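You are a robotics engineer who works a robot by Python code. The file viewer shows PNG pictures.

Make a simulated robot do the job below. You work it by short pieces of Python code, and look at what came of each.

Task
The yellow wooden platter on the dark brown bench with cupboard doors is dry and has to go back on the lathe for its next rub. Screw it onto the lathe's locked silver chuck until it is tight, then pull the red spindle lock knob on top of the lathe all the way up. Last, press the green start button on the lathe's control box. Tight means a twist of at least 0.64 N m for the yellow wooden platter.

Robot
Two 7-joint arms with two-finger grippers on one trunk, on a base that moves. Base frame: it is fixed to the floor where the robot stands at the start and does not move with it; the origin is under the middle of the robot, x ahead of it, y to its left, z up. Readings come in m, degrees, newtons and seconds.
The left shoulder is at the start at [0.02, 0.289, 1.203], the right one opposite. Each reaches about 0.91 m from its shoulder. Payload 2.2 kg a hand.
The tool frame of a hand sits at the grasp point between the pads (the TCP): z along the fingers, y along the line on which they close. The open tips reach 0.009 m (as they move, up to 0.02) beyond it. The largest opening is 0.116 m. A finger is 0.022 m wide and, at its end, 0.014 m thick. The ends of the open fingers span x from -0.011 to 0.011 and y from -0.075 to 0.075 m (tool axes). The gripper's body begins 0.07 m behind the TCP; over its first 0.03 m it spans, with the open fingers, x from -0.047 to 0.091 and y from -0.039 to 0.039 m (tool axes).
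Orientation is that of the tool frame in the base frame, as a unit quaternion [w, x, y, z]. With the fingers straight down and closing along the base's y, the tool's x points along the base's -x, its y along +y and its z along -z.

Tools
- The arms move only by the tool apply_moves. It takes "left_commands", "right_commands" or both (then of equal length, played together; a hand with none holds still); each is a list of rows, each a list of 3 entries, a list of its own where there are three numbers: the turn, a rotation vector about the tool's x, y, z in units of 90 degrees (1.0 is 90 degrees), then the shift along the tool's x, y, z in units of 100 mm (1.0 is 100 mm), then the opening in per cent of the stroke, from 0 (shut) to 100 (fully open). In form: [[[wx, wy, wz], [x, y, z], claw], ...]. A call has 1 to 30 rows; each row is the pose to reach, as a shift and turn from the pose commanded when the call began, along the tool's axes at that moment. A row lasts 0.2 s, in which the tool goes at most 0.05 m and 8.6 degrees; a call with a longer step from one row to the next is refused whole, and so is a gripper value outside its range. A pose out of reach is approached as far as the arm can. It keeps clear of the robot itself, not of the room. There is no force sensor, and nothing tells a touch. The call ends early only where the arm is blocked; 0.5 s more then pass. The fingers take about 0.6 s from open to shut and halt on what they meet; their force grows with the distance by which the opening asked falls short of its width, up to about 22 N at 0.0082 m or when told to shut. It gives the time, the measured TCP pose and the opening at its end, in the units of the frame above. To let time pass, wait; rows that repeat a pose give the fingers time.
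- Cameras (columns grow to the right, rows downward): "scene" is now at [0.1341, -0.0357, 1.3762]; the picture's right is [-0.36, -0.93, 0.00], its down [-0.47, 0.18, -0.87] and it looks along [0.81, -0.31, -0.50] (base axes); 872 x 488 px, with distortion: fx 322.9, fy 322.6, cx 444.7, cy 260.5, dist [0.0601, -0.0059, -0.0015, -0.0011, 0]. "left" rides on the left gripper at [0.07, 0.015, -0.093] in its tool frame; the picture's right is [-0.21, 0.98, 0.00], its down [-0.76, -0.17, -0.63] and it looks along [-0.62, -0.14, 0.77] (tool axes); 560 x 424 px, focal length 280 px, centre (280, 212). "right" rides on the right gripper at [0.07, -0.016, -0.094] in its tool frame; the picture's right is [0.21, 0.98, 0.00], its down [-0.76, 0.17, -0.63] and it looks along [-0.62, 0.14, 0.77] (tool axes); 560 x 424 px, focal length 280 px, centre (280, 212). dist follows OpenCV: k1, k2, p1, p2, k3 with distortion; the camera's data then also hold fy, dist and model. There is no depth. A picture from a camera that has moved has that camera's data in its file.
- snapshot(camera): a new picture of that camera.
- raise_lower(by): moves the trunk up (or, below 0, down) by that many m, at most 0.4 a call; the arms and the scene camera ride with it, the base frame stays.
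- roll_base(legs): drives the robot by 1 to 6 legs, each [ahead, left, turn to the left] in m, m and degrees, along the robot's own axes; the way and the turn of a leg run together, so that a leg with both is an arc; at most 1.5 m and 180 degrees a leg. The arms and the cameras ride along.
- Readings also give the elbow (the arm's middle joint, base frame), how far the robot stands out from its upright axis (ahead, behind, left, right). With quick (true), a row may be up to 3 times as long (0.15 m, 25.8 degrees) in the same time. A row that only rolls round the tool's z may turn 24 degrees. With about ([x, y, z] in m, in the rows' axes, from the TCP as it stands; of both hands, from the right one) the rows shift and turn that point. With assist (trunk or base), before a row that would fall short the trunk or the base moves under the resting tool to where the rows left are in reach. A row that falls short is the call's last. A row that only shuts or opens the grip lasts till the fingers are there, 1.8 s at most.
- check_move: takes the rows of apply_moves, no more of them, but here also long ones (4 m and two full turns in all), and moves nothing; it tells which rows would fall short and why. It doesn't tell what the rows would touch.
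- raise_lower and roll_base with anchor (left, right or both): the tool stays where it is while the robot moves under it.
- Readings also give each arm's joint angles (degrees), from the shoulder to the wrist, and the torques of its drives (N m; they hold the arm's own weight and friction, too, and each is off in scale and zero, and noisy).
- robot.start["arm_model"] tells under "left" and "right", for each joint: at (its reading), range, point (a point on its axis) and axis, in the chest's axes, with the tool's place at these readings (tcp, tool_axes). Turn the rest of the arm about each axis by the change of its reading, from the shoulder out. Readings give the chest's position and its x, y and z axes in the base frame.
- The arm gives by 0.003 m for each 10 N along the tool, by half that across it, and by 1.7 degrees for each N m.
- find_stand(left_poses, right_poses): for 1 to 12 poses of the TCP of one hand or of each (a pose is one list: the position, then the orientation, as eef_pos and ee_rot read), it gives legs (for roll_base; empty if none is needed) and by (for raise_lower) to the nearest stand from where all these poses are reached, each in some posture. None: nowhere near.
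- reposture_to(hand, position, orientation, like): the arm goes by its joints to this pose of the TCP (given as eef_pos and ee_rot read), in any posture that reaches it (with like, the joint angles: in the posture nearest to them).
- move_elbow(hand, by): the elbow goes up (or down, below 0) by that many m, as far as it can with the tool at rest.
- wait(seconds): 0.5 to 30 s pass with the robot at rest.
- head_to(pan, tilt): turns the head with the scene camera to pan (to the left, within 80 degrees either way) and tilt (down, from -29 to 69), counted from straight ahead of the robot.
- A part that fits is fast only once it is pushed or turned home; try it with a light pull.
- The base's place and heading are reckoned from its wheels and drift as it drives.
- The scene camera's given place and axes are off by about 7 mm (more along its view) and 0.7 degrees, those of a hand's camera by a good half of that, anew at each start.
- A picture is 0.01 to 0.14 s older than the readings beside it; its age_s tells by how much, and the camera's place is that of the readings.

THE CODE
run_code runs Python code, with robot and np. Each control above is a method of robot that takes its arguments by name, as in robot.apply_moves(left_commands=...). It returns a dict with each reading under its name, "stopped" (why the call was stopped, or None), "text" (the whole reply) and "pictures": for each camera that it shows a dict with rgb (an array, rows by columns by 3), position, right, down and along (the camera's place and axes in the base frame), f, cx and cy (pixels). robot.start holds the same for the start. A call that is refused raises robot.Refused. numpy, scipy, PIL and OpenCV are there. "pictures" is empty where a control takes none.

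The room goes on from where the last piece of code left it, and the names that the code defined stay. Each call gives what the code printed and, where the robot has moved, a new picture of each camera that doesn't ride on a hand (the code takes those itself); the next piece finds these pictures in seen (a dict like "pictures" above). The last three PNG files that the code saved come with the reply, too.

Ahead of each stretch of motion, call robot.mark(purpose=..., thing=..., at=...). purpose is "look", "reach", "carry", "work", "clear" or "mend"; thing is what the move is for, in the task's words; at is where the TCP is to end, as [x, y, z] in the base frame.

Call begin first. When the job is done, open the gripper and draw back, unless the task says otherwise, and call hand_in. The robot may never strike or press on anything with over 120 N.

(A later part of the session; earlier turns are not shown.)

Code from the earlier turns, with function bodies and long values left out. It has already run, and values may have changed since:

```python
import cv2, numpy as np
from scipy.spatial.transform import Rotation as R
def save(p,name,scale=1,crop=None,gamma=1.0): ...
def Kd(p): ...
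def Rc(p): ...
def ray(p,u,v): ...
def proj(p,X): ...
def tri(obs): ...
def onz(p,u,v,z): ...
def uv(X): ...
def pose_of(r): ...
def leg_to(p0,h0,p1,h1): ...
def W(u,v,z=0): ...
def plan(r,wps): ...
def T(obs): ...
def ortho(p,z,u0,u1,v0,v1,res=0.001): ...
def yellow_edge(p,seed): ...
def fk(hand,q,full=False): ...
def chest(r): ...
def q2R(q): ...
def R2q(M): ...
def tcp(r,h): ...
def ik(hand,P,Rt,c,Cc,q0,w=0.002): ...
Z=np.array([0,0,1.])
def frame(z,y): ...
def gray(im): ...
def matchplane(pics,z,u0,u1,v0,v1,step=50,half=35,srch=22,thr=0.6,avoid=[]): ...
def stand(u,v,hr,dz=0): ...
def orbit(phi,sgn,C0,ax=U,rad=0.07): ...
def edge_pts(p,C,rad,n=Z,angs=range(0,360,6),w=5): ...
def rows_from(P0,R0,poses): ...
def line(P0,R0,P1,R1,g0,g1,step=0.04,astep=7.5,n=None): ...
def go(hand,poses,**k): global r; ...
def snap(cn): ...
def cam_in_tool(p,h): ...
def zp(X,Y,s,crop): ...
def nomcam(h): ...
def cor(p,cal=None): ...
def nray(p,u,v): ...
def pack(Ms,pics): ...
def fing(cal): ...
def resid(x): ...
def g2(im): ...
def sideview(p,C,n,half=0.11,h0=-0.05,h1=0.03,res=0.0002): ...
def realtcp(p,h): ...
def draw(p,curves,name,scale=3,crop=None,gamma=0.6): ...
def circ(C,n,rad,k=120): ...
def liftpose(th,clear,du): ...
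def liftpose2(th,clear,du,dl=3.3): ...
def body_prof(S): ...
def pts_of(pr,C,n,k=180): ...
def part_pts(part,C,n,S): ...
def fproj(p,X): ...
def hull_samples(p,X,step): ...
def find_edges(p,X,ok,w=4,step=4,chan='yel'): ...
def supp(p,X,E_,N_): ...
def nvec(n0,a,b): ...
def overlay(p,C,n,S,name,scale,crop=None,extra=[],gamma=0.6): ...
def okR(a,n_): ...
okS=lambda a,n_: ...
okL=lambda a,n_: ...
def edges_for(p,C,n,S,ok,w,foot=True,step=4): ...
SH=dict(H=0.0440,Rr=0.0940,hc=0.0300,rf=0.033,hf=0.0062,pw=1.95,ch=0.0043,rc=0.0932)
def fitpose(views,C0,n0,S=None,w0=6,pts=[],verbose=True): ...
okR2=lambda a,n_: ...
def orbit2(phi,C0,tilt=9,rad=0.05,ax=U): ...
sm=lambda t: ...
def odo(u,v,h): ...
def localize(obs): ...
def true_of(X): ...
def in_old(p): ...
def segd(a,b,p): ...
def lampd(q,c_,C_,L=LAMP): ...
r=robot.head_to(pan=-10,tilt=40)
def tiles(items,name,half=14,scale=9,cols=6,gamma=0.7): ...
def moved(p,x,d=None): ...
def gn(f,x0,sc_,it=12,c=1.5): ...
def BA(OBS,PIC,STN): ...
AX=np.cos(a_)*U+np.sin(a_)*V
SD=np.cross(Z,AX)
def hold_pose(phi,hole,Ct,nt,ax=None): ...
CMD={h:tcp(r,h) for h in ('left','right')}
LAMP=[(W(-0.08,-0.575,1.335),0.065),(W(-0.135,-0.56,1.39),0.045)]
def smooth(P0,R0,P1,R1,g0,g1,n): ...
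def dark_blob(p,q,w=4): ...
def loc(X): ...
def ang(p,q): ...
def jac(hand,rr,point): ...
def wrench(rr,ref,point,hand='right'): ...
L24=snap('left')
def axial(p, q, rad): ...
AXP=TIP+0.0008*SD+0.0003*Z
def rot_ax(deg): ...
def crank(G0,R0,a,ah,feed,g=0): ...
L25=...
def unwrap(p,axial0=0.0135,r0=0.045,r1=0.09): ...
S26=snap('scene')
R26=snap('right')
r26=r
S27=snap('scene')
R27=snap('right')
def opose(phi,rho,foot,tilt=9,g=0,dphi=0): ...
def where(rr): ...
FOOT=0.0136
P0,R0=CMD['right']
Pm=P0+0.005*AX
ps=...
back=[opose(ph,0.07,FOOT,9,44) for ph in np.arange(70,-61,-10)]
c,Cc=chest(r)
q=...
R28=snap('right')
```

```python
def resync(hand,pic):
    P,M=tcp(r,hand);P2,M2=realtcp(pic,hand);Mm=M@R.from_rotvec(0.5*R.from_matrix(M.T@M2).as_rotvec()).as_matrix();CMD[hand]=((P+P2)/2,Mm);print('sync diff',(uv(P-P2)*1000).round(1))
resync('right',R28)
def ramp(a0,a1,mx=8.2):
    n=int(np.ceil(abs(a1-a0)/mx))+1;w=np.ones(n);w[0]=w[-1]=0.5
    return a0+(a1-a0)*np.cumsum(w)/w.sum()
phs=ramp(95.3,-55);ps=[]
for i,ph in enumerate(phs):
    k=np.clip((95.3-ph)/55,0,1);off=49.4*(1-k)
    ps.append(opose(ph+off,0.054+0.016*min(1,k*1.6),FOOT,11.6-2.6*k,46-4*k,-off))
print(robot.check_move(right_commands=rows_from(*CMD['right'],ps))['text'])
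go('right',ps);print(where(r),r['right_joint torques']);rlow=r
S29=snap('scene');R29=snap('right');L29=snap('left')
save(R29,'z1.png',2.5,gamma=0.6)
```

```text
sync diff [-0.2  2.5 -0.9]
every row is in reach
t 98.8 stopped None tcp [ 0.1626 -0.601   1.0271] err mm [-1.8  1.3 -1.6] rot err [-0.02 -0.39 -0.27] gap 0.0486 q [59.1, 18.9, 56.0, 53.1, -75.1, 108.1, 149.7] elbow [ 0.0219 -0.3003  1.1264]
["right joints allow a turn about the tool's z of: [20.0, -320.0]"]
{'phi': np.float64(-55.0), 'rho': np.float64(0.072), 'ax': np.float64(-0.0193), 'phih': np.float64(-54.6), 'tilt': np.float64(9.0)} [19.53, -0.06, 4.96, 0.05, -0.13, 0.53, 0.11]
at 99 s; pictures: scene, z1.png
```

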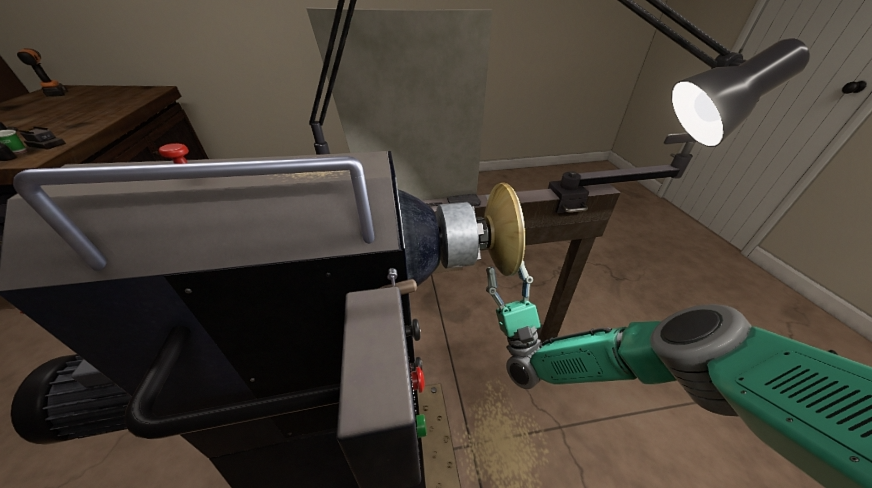

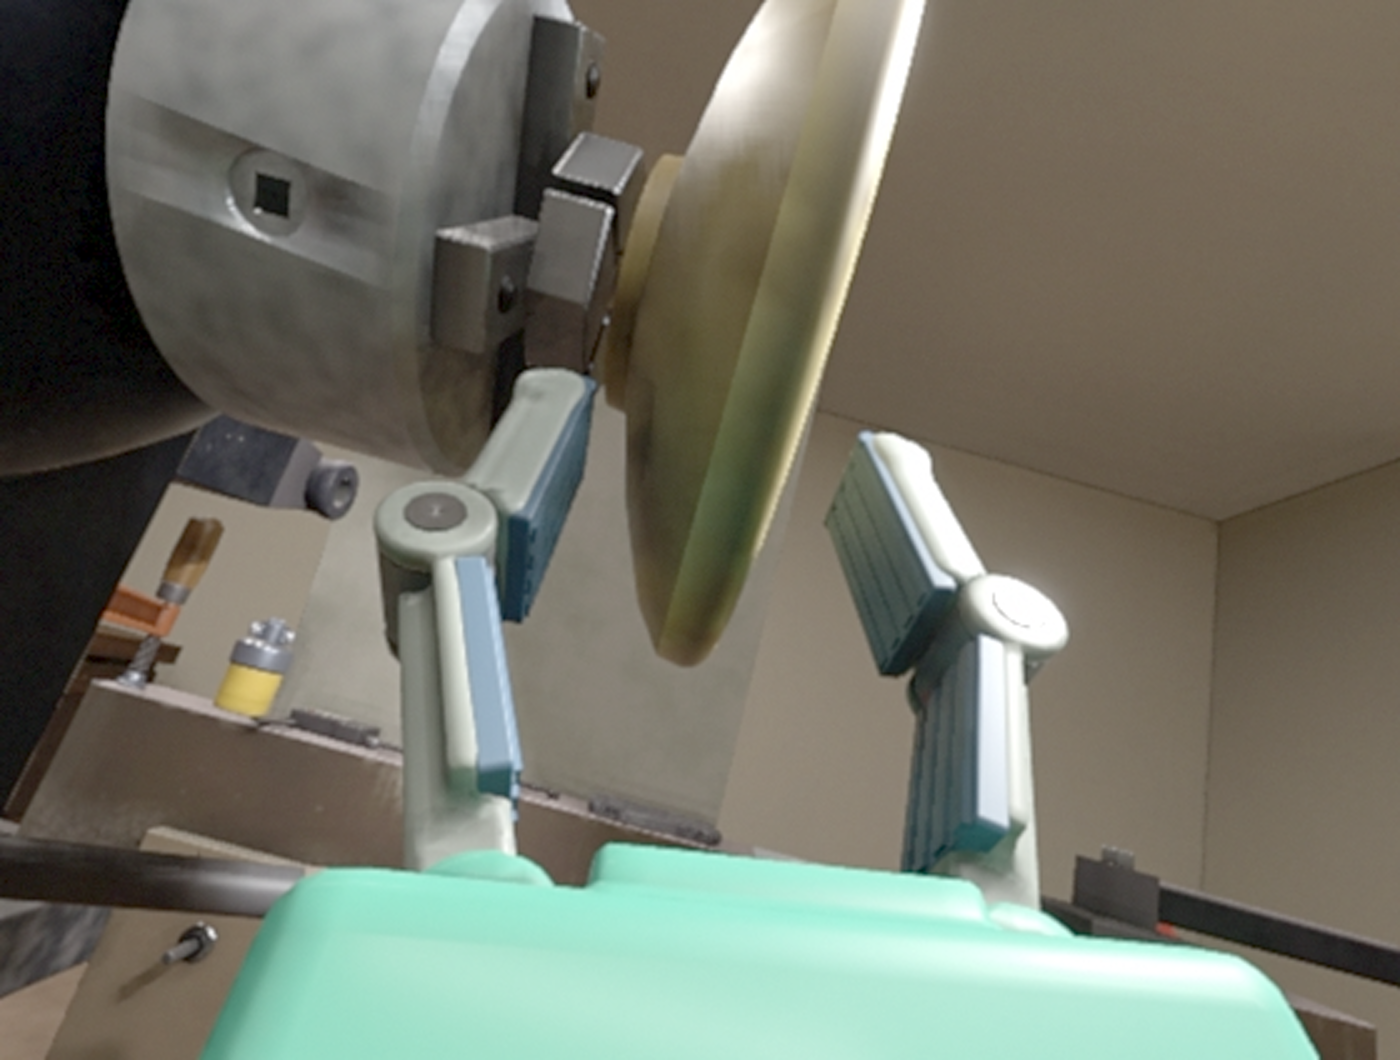

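```python
PITCH=0.0033
def stroke(a0,a1,foot,g=18,rho=0.069):
    p0=opose(a0,rho,foot,9,42)
    return [p0,(p0[0],p0[1],g)]+[opose(ph,rho,foot+PITCH*(ph-a0)/360,9,g) for ph in ramp(a0,a1)]
FOOT=0.0145
ps=stroke(-55,92,FOOT)
ck=robot.check_move(right_commands=rows_from(*CMD['right'],ps))['text'];print(ck)
if 'every row' in ck:
    robot.mark(purpose="work",thing="yellow wooden platter",at=list(ps[-1][0]))
    go('right',ps);print(where(r),r['right_joint torques']);c,Cc=chest(r);print('lamp',lampd(r['right_joint angles'],c,Cc,LAMP))
    S30=snap('scene');R30=snap('right');L30=snap('left')
    save(R30,'z1.png',5,crop=(150,0,420,300),gamma=0.6)
    save(np.vstack([unwrap(cor(p)) for p in (L25,L29,L30,S29,S30)]),'z3.png',3,gamma=0.7)
```

```text
every row is in reach
t 103.9 stopped None tcp [ 0.1654 -0.6552  1.1904] err mm [-0.3  1.1  1.3] rot err [-0.24 -0.07  0.01] gap 0.0242 q [108.4, 21.6, 64.1, 57.2, 123.2, 81.6, 28.0] elbow [ 0.0037 -0.3449  1.4224]
["right joints allow a turn about the tool's z of: [160.0, -200.0]"]
{'phi': np.float64(91.0), 'rho': np.float64(0.0703), 'ax': np.float64(-0.0155), 'phih': np.float64(92.1), 'tilt': np.float64(8.8)} [26.96, -0.59, 8.0, -2.66, 0.15, -0.53, 0.27]
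lamp 0.04878716851893763
at 104 s; pictures: scene, z1.png, z3.png
```

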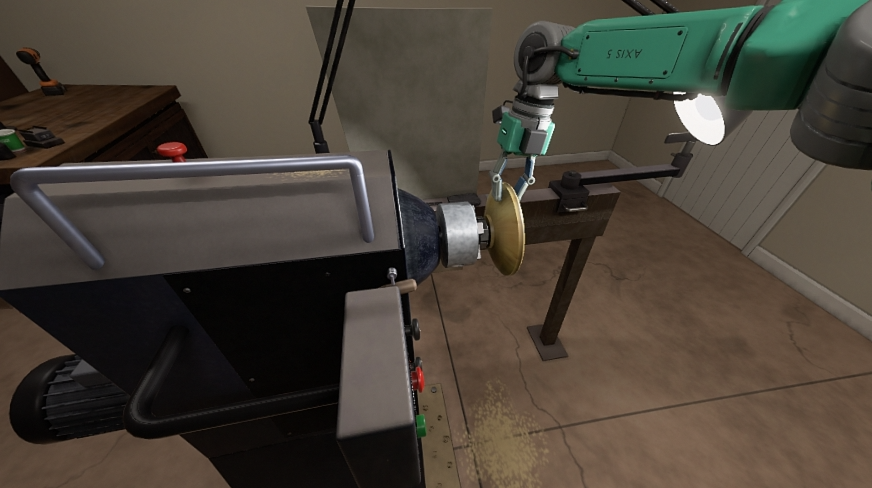

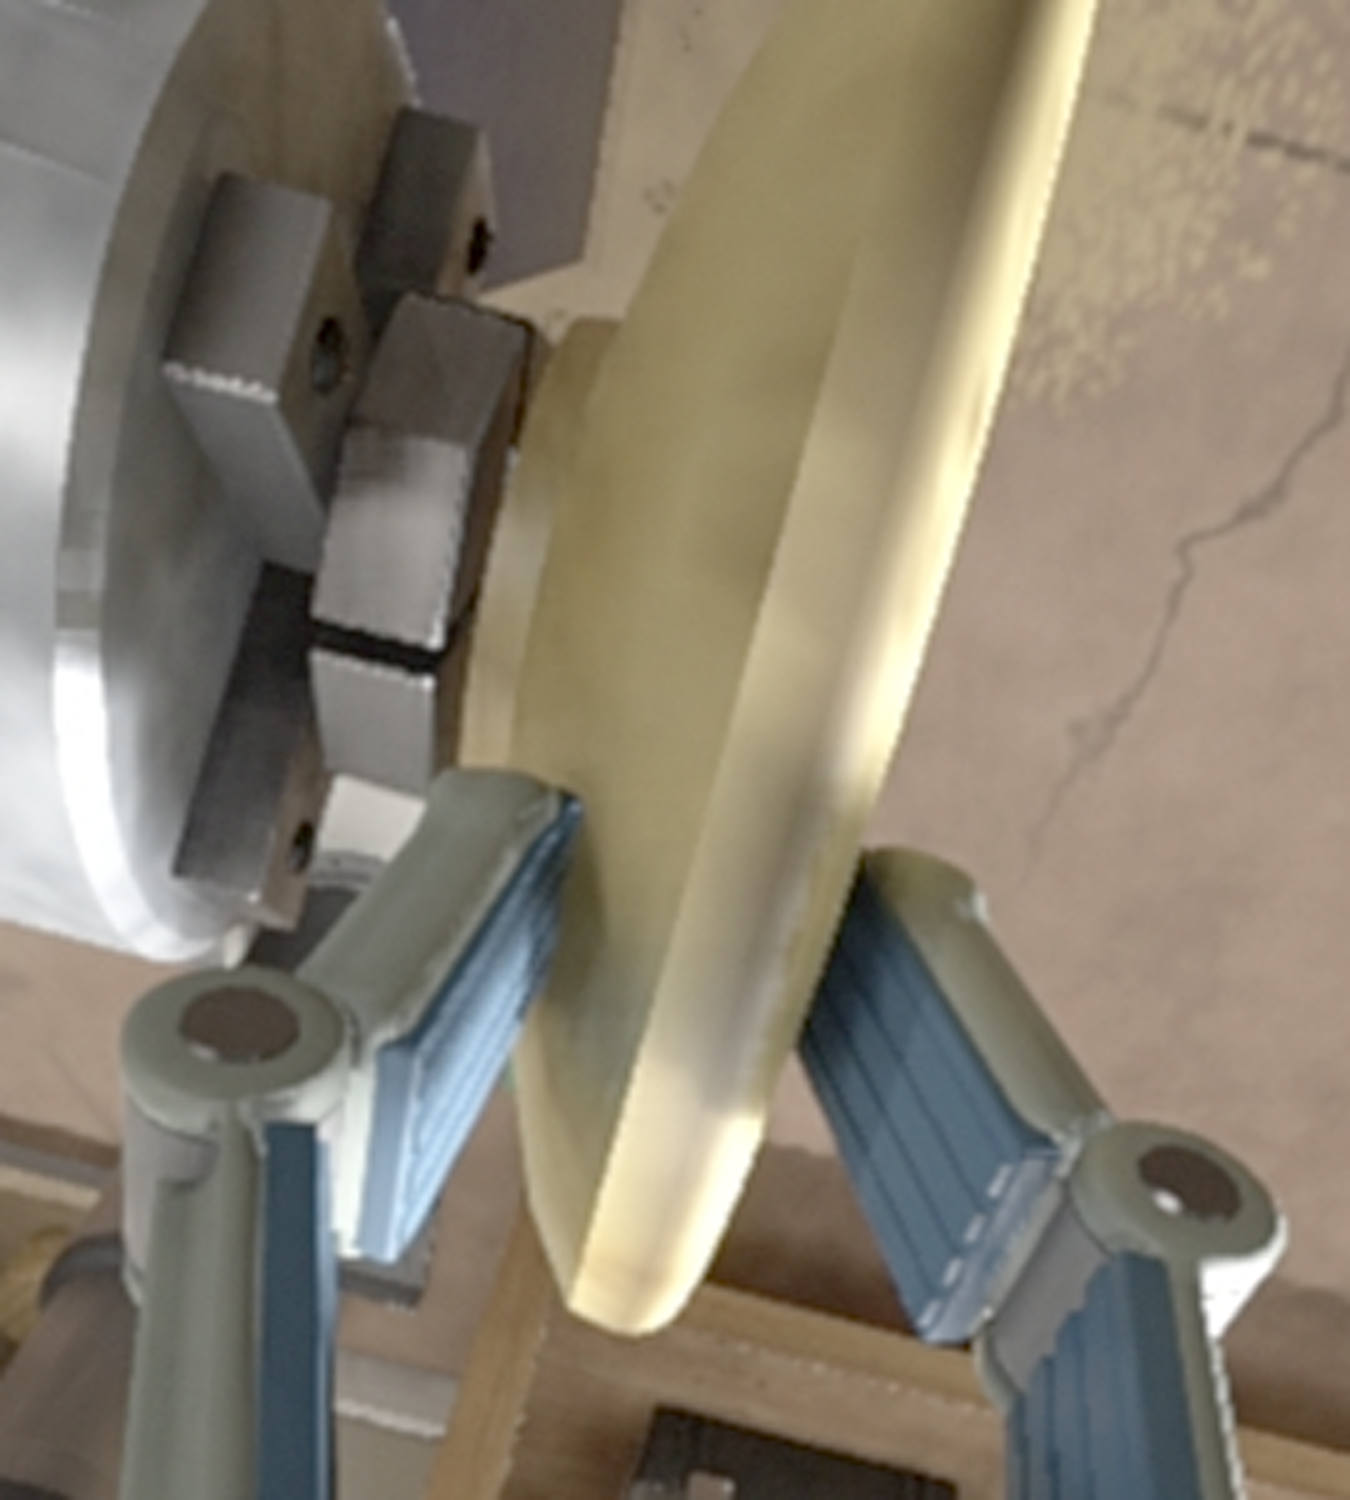

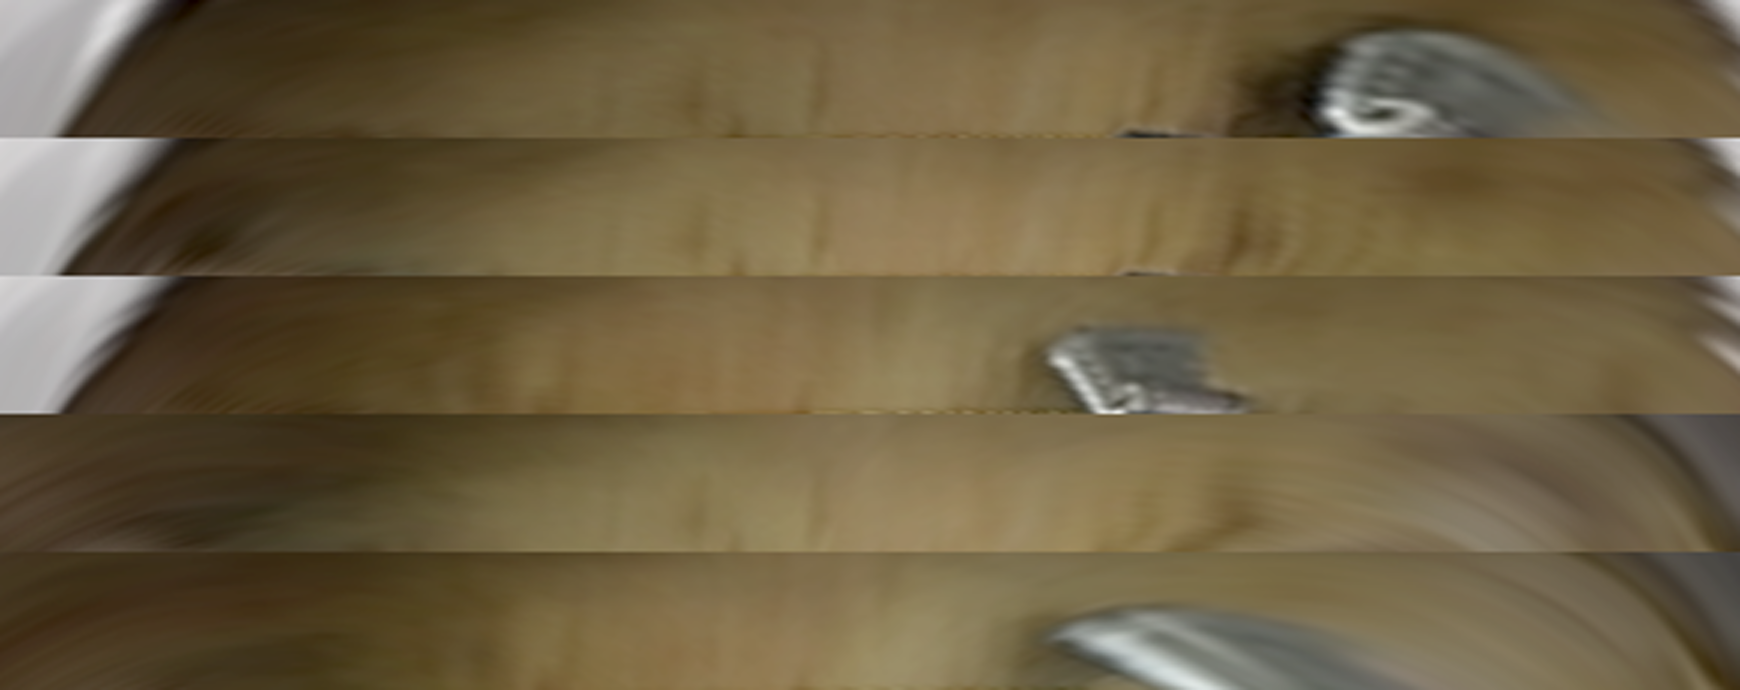

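```python
R30c=cor(R30)
print('foot',axial(R30c,zp(488,580,5,(150,0)),0.033),'jaw',axial(R30c,zp(443,645,5,(150,0)),0.029))
def cycle(a_now,foot,a0=-56,a1=100,g=18,rho=0.069):
    p0=opose(a_now,rho,foot,9,42)
    ps=[p0]+[opose(ph,rho,foot,9,42) for ph in ramp(a_now,a0)]
    go('right',ps);print(where(r))
    pics=(snap('right'),snap('left'))
    ps=stroke(a0,a1,foot,g,rho)[1:]
    ck=robot.check_move(right_commands=rows_from(*CMD['right'],ps))['text']
    if 'every row' not in ck: print(ck);return None
    go('right',ps);print(where(r),r['right_joint torques']);return pics
FOOT+=PITCH*147/360
robot.mark(purpose="work",thing="yellow wooden platter",at=list(opose(100,0.069,FOOT)[0]))
pl=cycle(92,FOOT)
S31=snap('scene');R31=snap('right');L31=snap('left')
save(R31,'z1.png',5,crop=(150,0,420,300),gamma=0.6)
save(np.vstack([unwrap(cor(p),0.016) for p in (L24,L29,L30,pl[1],L31)]),'z3.png',3,gamma=0.7)
```

```text
foot [15.5081 -9.3762 31.64  ] jaw [20.3373  1.1877 28.9757]
t 109.1 stopped None tcp [ 0.1651 -0.6023  1.0277] err mm [-1.7  1.9 -0.9] rot err [ 0.09 -0.15 -0.2 ] gap 0.047 q [57.8, 18.6, 58.7, 51.4, -77.6, 107.7, 149.7] elbow [ 0.0225 -0.2981  1.1236]
["right joints allow a turn about the tool's z of: [20.0, -320.0]"]
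{'phi': np.float64(-55.2), 'rho': np.float64(0.0708), 'ax': np.float64(-0.0168), 'phih': np.float64(-55.8), 'tilt': np.float64(9.1)}
t 114.3 stopped None tcp [ 0.1644 -0.6686  1.1903] err mm [-2.6 -0.1  2.5] rot err [ 0.1  -0.05 -0.03] gap 0.0229 q [102.9, 12.4, 66.5, 35.3, 125.8, 95.0, 19.6] elbow [ 0.0604 -0.3642  1.3918]
["right joints allow a turn about the tool's z of: [160.0, -190.0]"]
{'phi': np.float64(99.7), 'rho': np.float64(0.0715), 'ax': np.float64(-0.0162), 'phih': np.float64(100.1), 'tilt': np.float64(9.1)} [26.42, -1.98, 5.05, -0.98, 0.93, -0.47, 0.23]
at 114 s; pictures: scene, z1.png, z3.png
```

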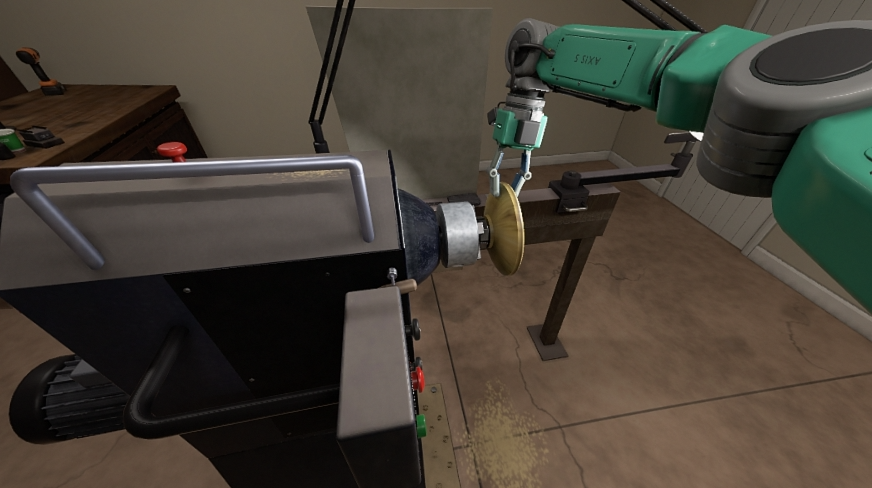

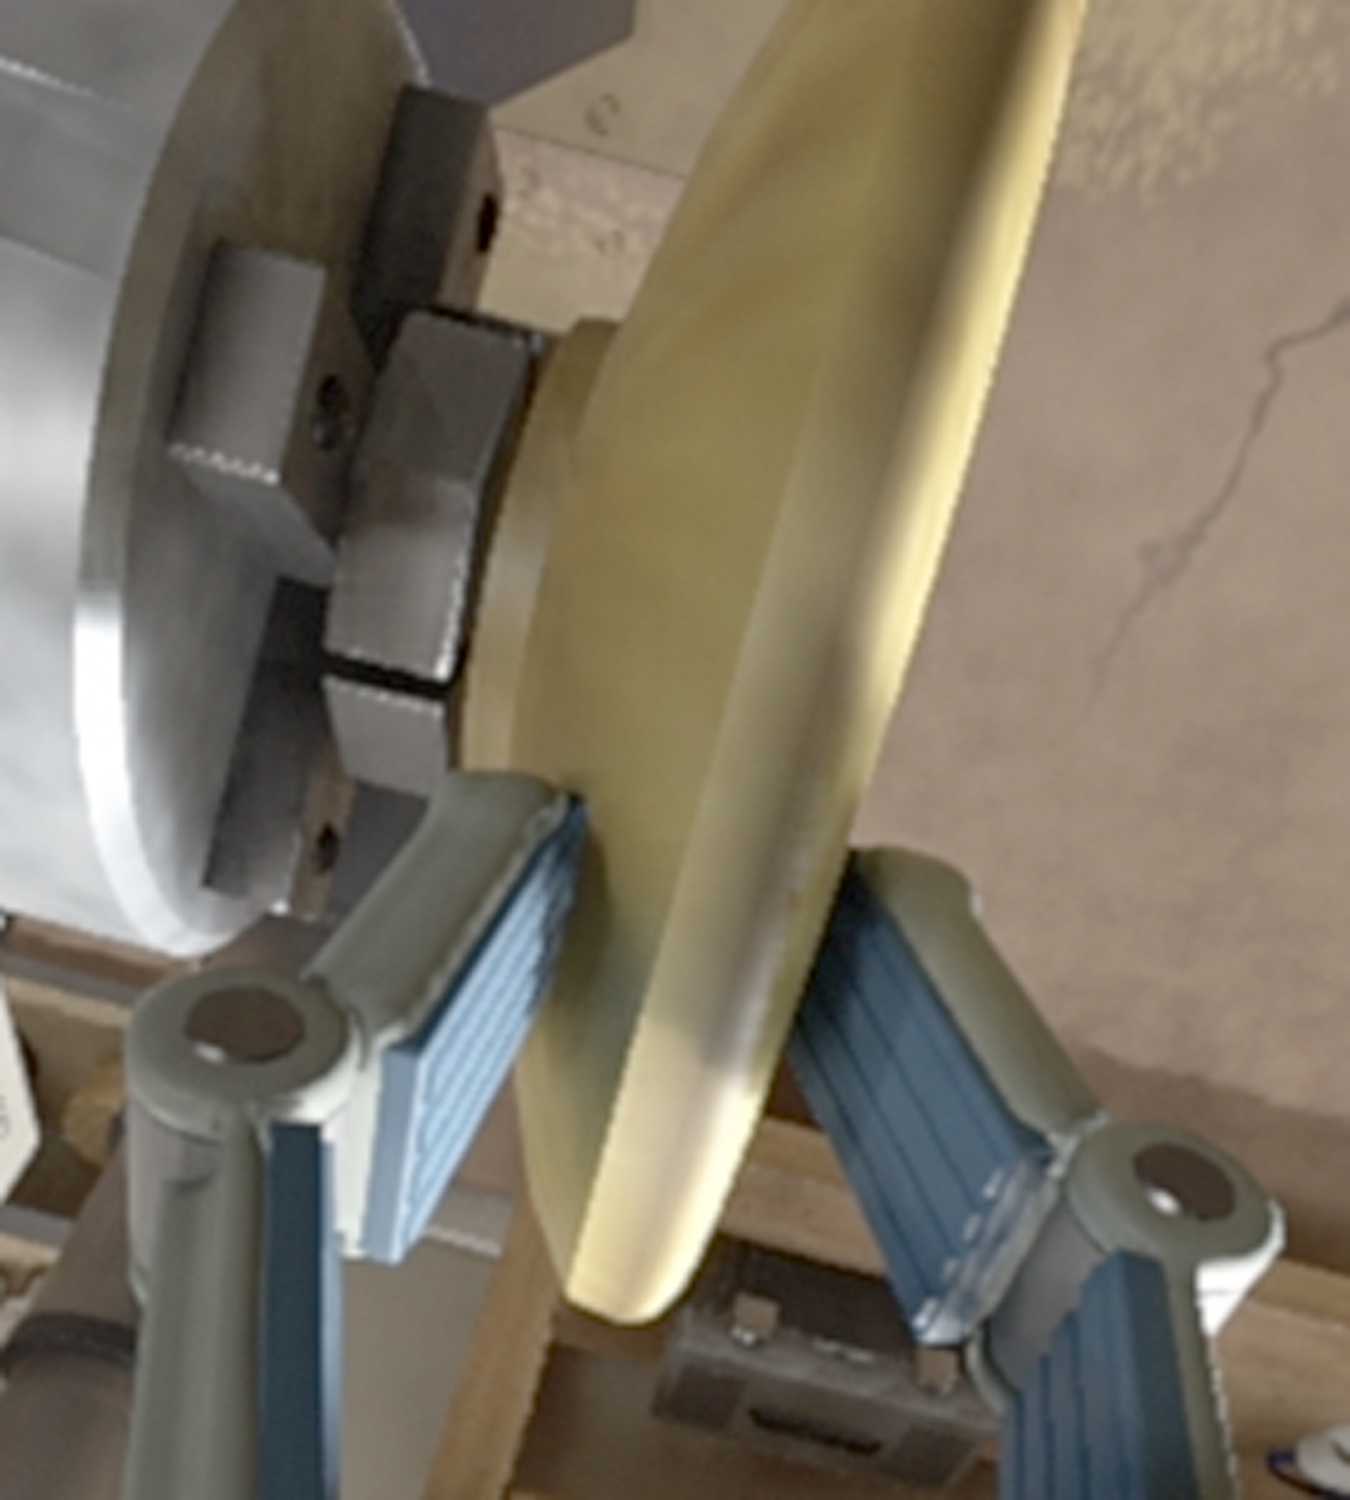

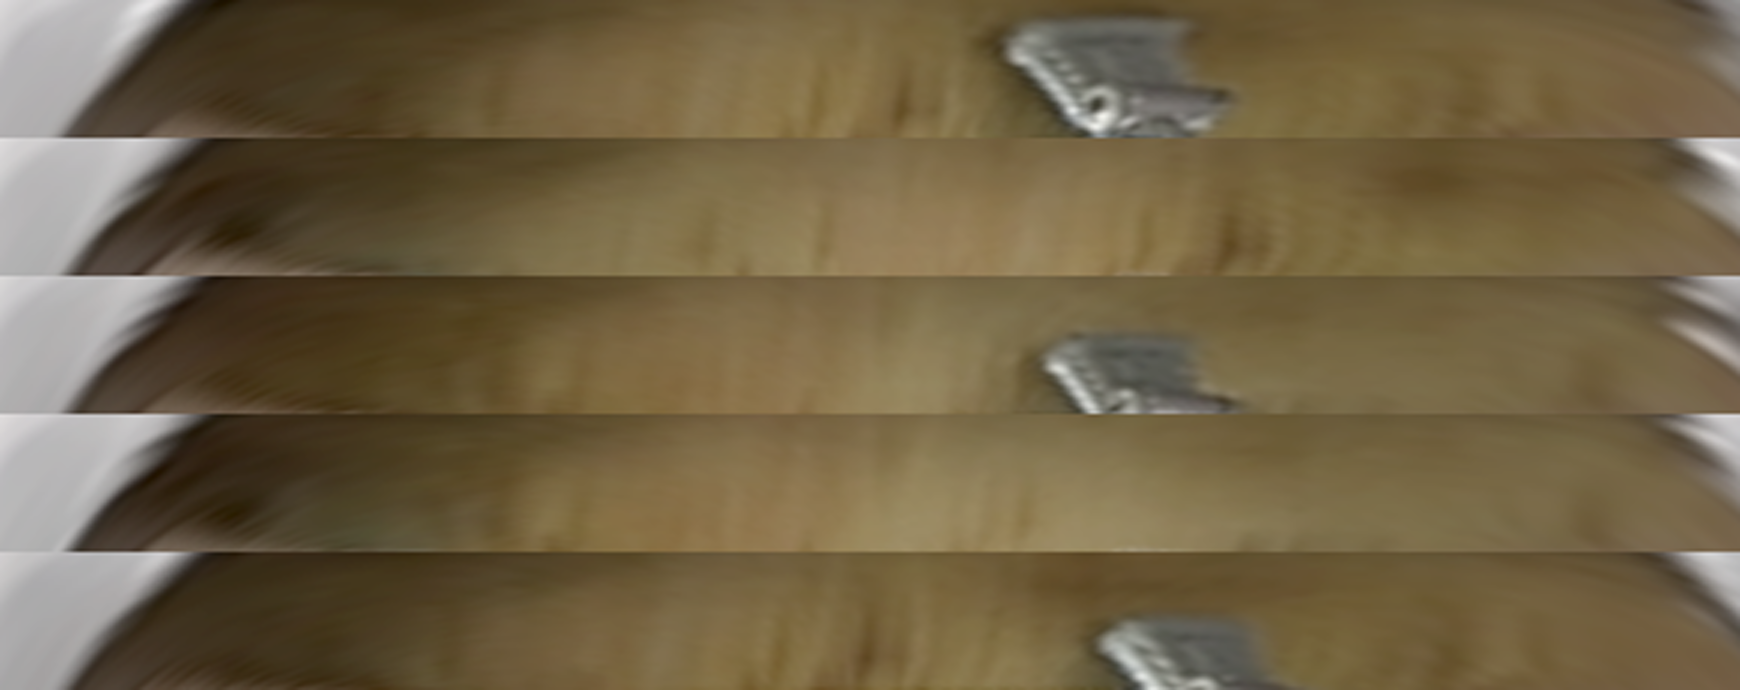

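```python
R31c=cor(R31)
print('foot',axial(R31c,zp(482,620,5,(150,0)),0.033),'jaw',axial(R31c,zp(450,680,5,(150,0)),0.029))
FOOT+=0.003*152/360
robot.mark(purpose="work",thing="yellow wooden platter",at=list(opose(100,0.069,FOOT)[0]))
r31=r
pl=cycle(100,FOOT-0.0005)
S32=snap('scene');R32=snap('right');L32=snap('left')
save(R32,'z1.png',5,crop=(150,0,420,300),gamma=0.6)
save(np.vstack([unwrap(cor(p),0.017) for p in (L29,L30,pl[1],L32)]),'z3.png',3,gamma=0.7)
```

```text
foot [15.4182 -9.875  31.4878] jaw [19.139   1.2601 28.9726]
t 119.5 stopped None tcp [ 0.1664 -0.6023  1.0278] err mm [-1.2  1.9 -0.8] rot err [-0.07  0.19 -0.24] gap 0.0476 q [58.8, 17.6, 55.9, 50.8, -74.9, 109.0, 150.3] elbow [ 0.0273 -0.3062  1.1225]
["right joints allow a turn about the tool's z of: [20.0, -320.0]"]
{'phi': np.float64(-55.1), 'rho': np.float64(0.0707), 'ax': np.float64(-0.0156), 'phih': np.float64(-56.2), 'tilt': np.float64(8.9)}
t 124.8 stopped None tcp [ 0.1672 -0.6686  1.1882] err mm [-0.5 -0.1  0.4] rot err [ 0.26 -0.25 -0.03] gap 0.024 q [102.7, 12.3, 66.0, 35.4, 126.2, 94.7, 19.7] elbow [ 0.0616 -0.3703  1.3906]
["right joints allow a turn about the tool's z of: [160.0, -190.0]"]
{'phi': np.float64(100.0), 'rho': np.float64(0.0694), 'ax': np.float64(-0.0133), 'phih': np.float64(100.3), 'tilt': np.float64(9.3)} [29.3, -0.78, 5.7, -2.7, 0.38, -0.2, 0.27]
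at 125 s; pictures: scene, z1.png, z3.png
```

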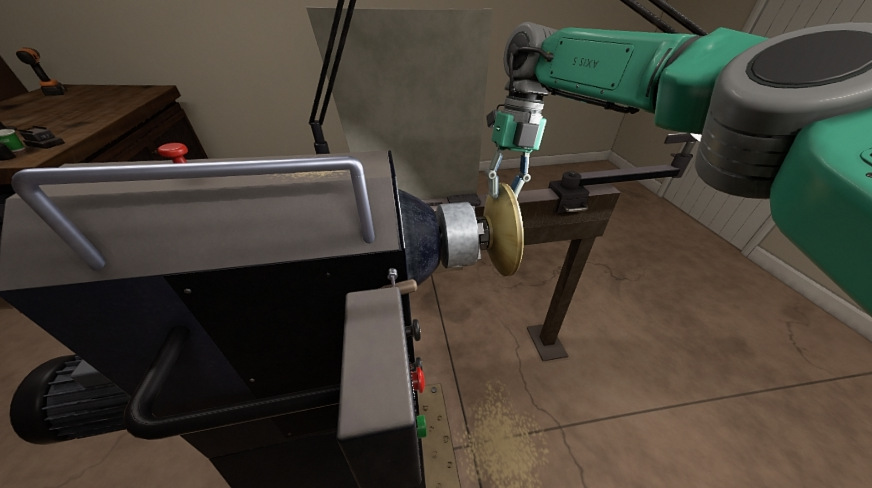

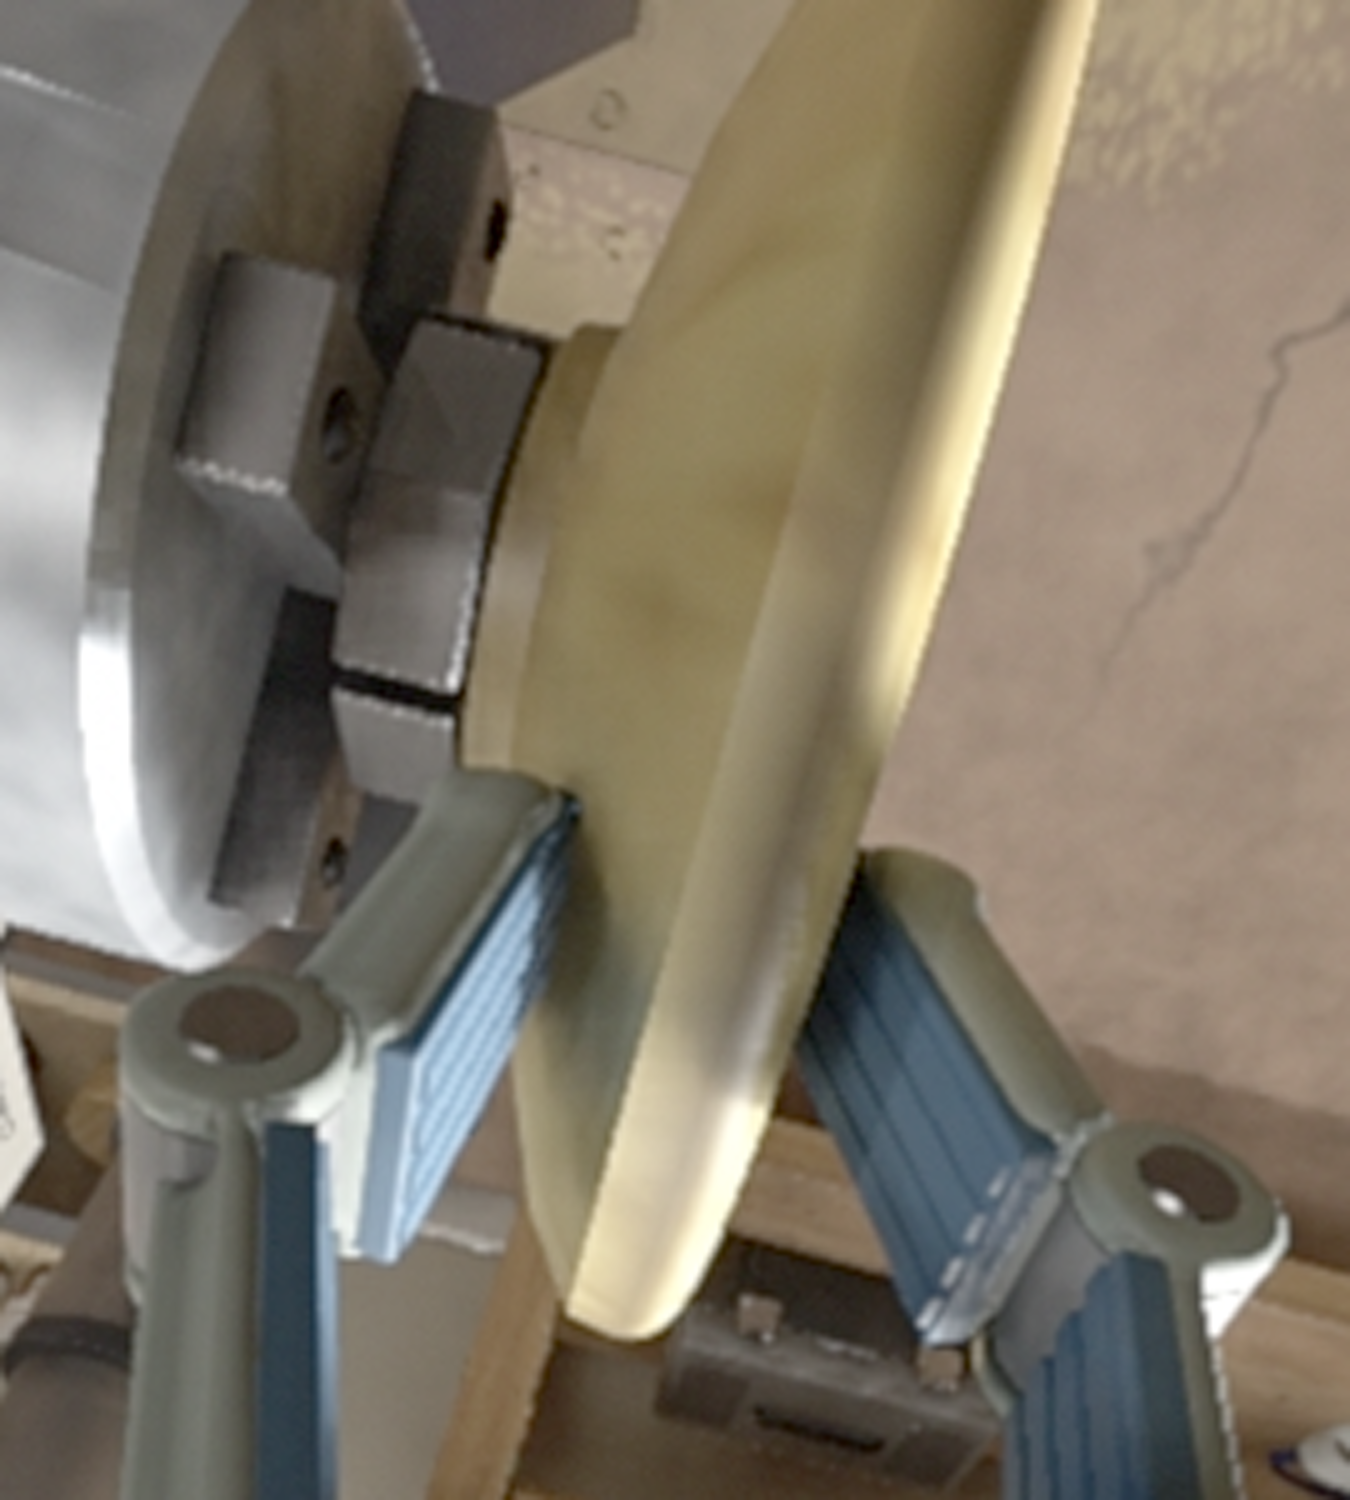

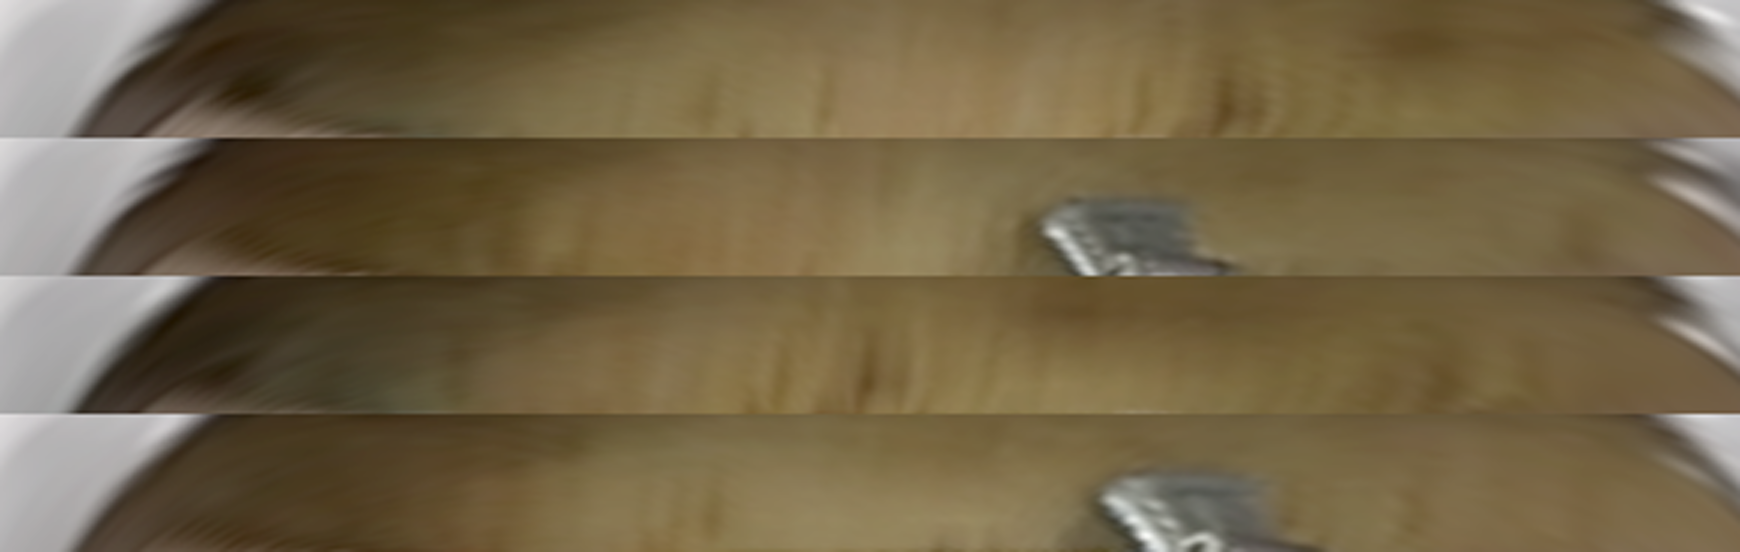

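```python
R32c=cor(R32)
print('foot',axial(R32c,zp(482,620,5,(150,0)),0.033),'jaw',axial(R32c,zp(460,693,5,(150,0)),0.029))
FOOT+=0.003*156/360
robot.mark(purpose="work",thing="yellow wooden platter",at=list(opose(100,0.069,FOOT)[0]))
r32=r
pl=cycle(100,FOOT-0.0005)
S33=snap('scene');R33=snap('right');L33=snap('left')
save(R33,'z1.png',5,crop=(150,0,420,300),gamma=0.6)
save(np.vstack([unwrap(cor(p),0.018) for p in (L24,L31,pl[1],L33)]),'z3.png',3,gamma=0.7)
```

```text
foot [ 17.25   -10.8263  31.1736] jaw [19.4776  1.4731 28.9626]
t 130.1 stopped None tcp [ 0.1675 -0.602   1.0277] err mm [-1.4  2.2 -0.9] rot err [ 0.23 -0.21 -0.24] gap 0.0467 q [58.5, 18.2, 57.1, 51.6, -76.3, 108.3, 149.8] elbow [ 0.0228 -0.3026  1.125 ]
["right joints allow a turn about the tool's z of: [20.0, -320.0]"]
{'phi': np.float64(-55.0), 'rho': np.float64(0.071), 'ax': np.float64(-0.0144), 'phih': np.float64(-55.8), 'tilt': np.float64(9.2)}
t 135.8 stopped None tcp [ 0.1675 -0.6688  1.1908] err mm [-1.5 -0.2  3. ] rot err [ 0.36 -0.05 -0.05] gap 0.0223 q [102.6, 11.7, 66.1, 33.9, 126.4, 95.0, 19.0] elbow [ 0.0638 -0.3701  1.3908]
["right joints allow a turn about the tool's z of: [160.0, -190.0]"]
{'phi': np.float64(99.8), 'rho': np.float64(0.072), 'ax': np.float64(-0.013), 'phih': np.float64(100.0), 'tilt': np.float64(9.4)} [24.69, -1.24, 4.25, -1.01, 0.36, 0.07, 0.06]
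at 136 s; pictures: scene, z1.png, z3.png
```

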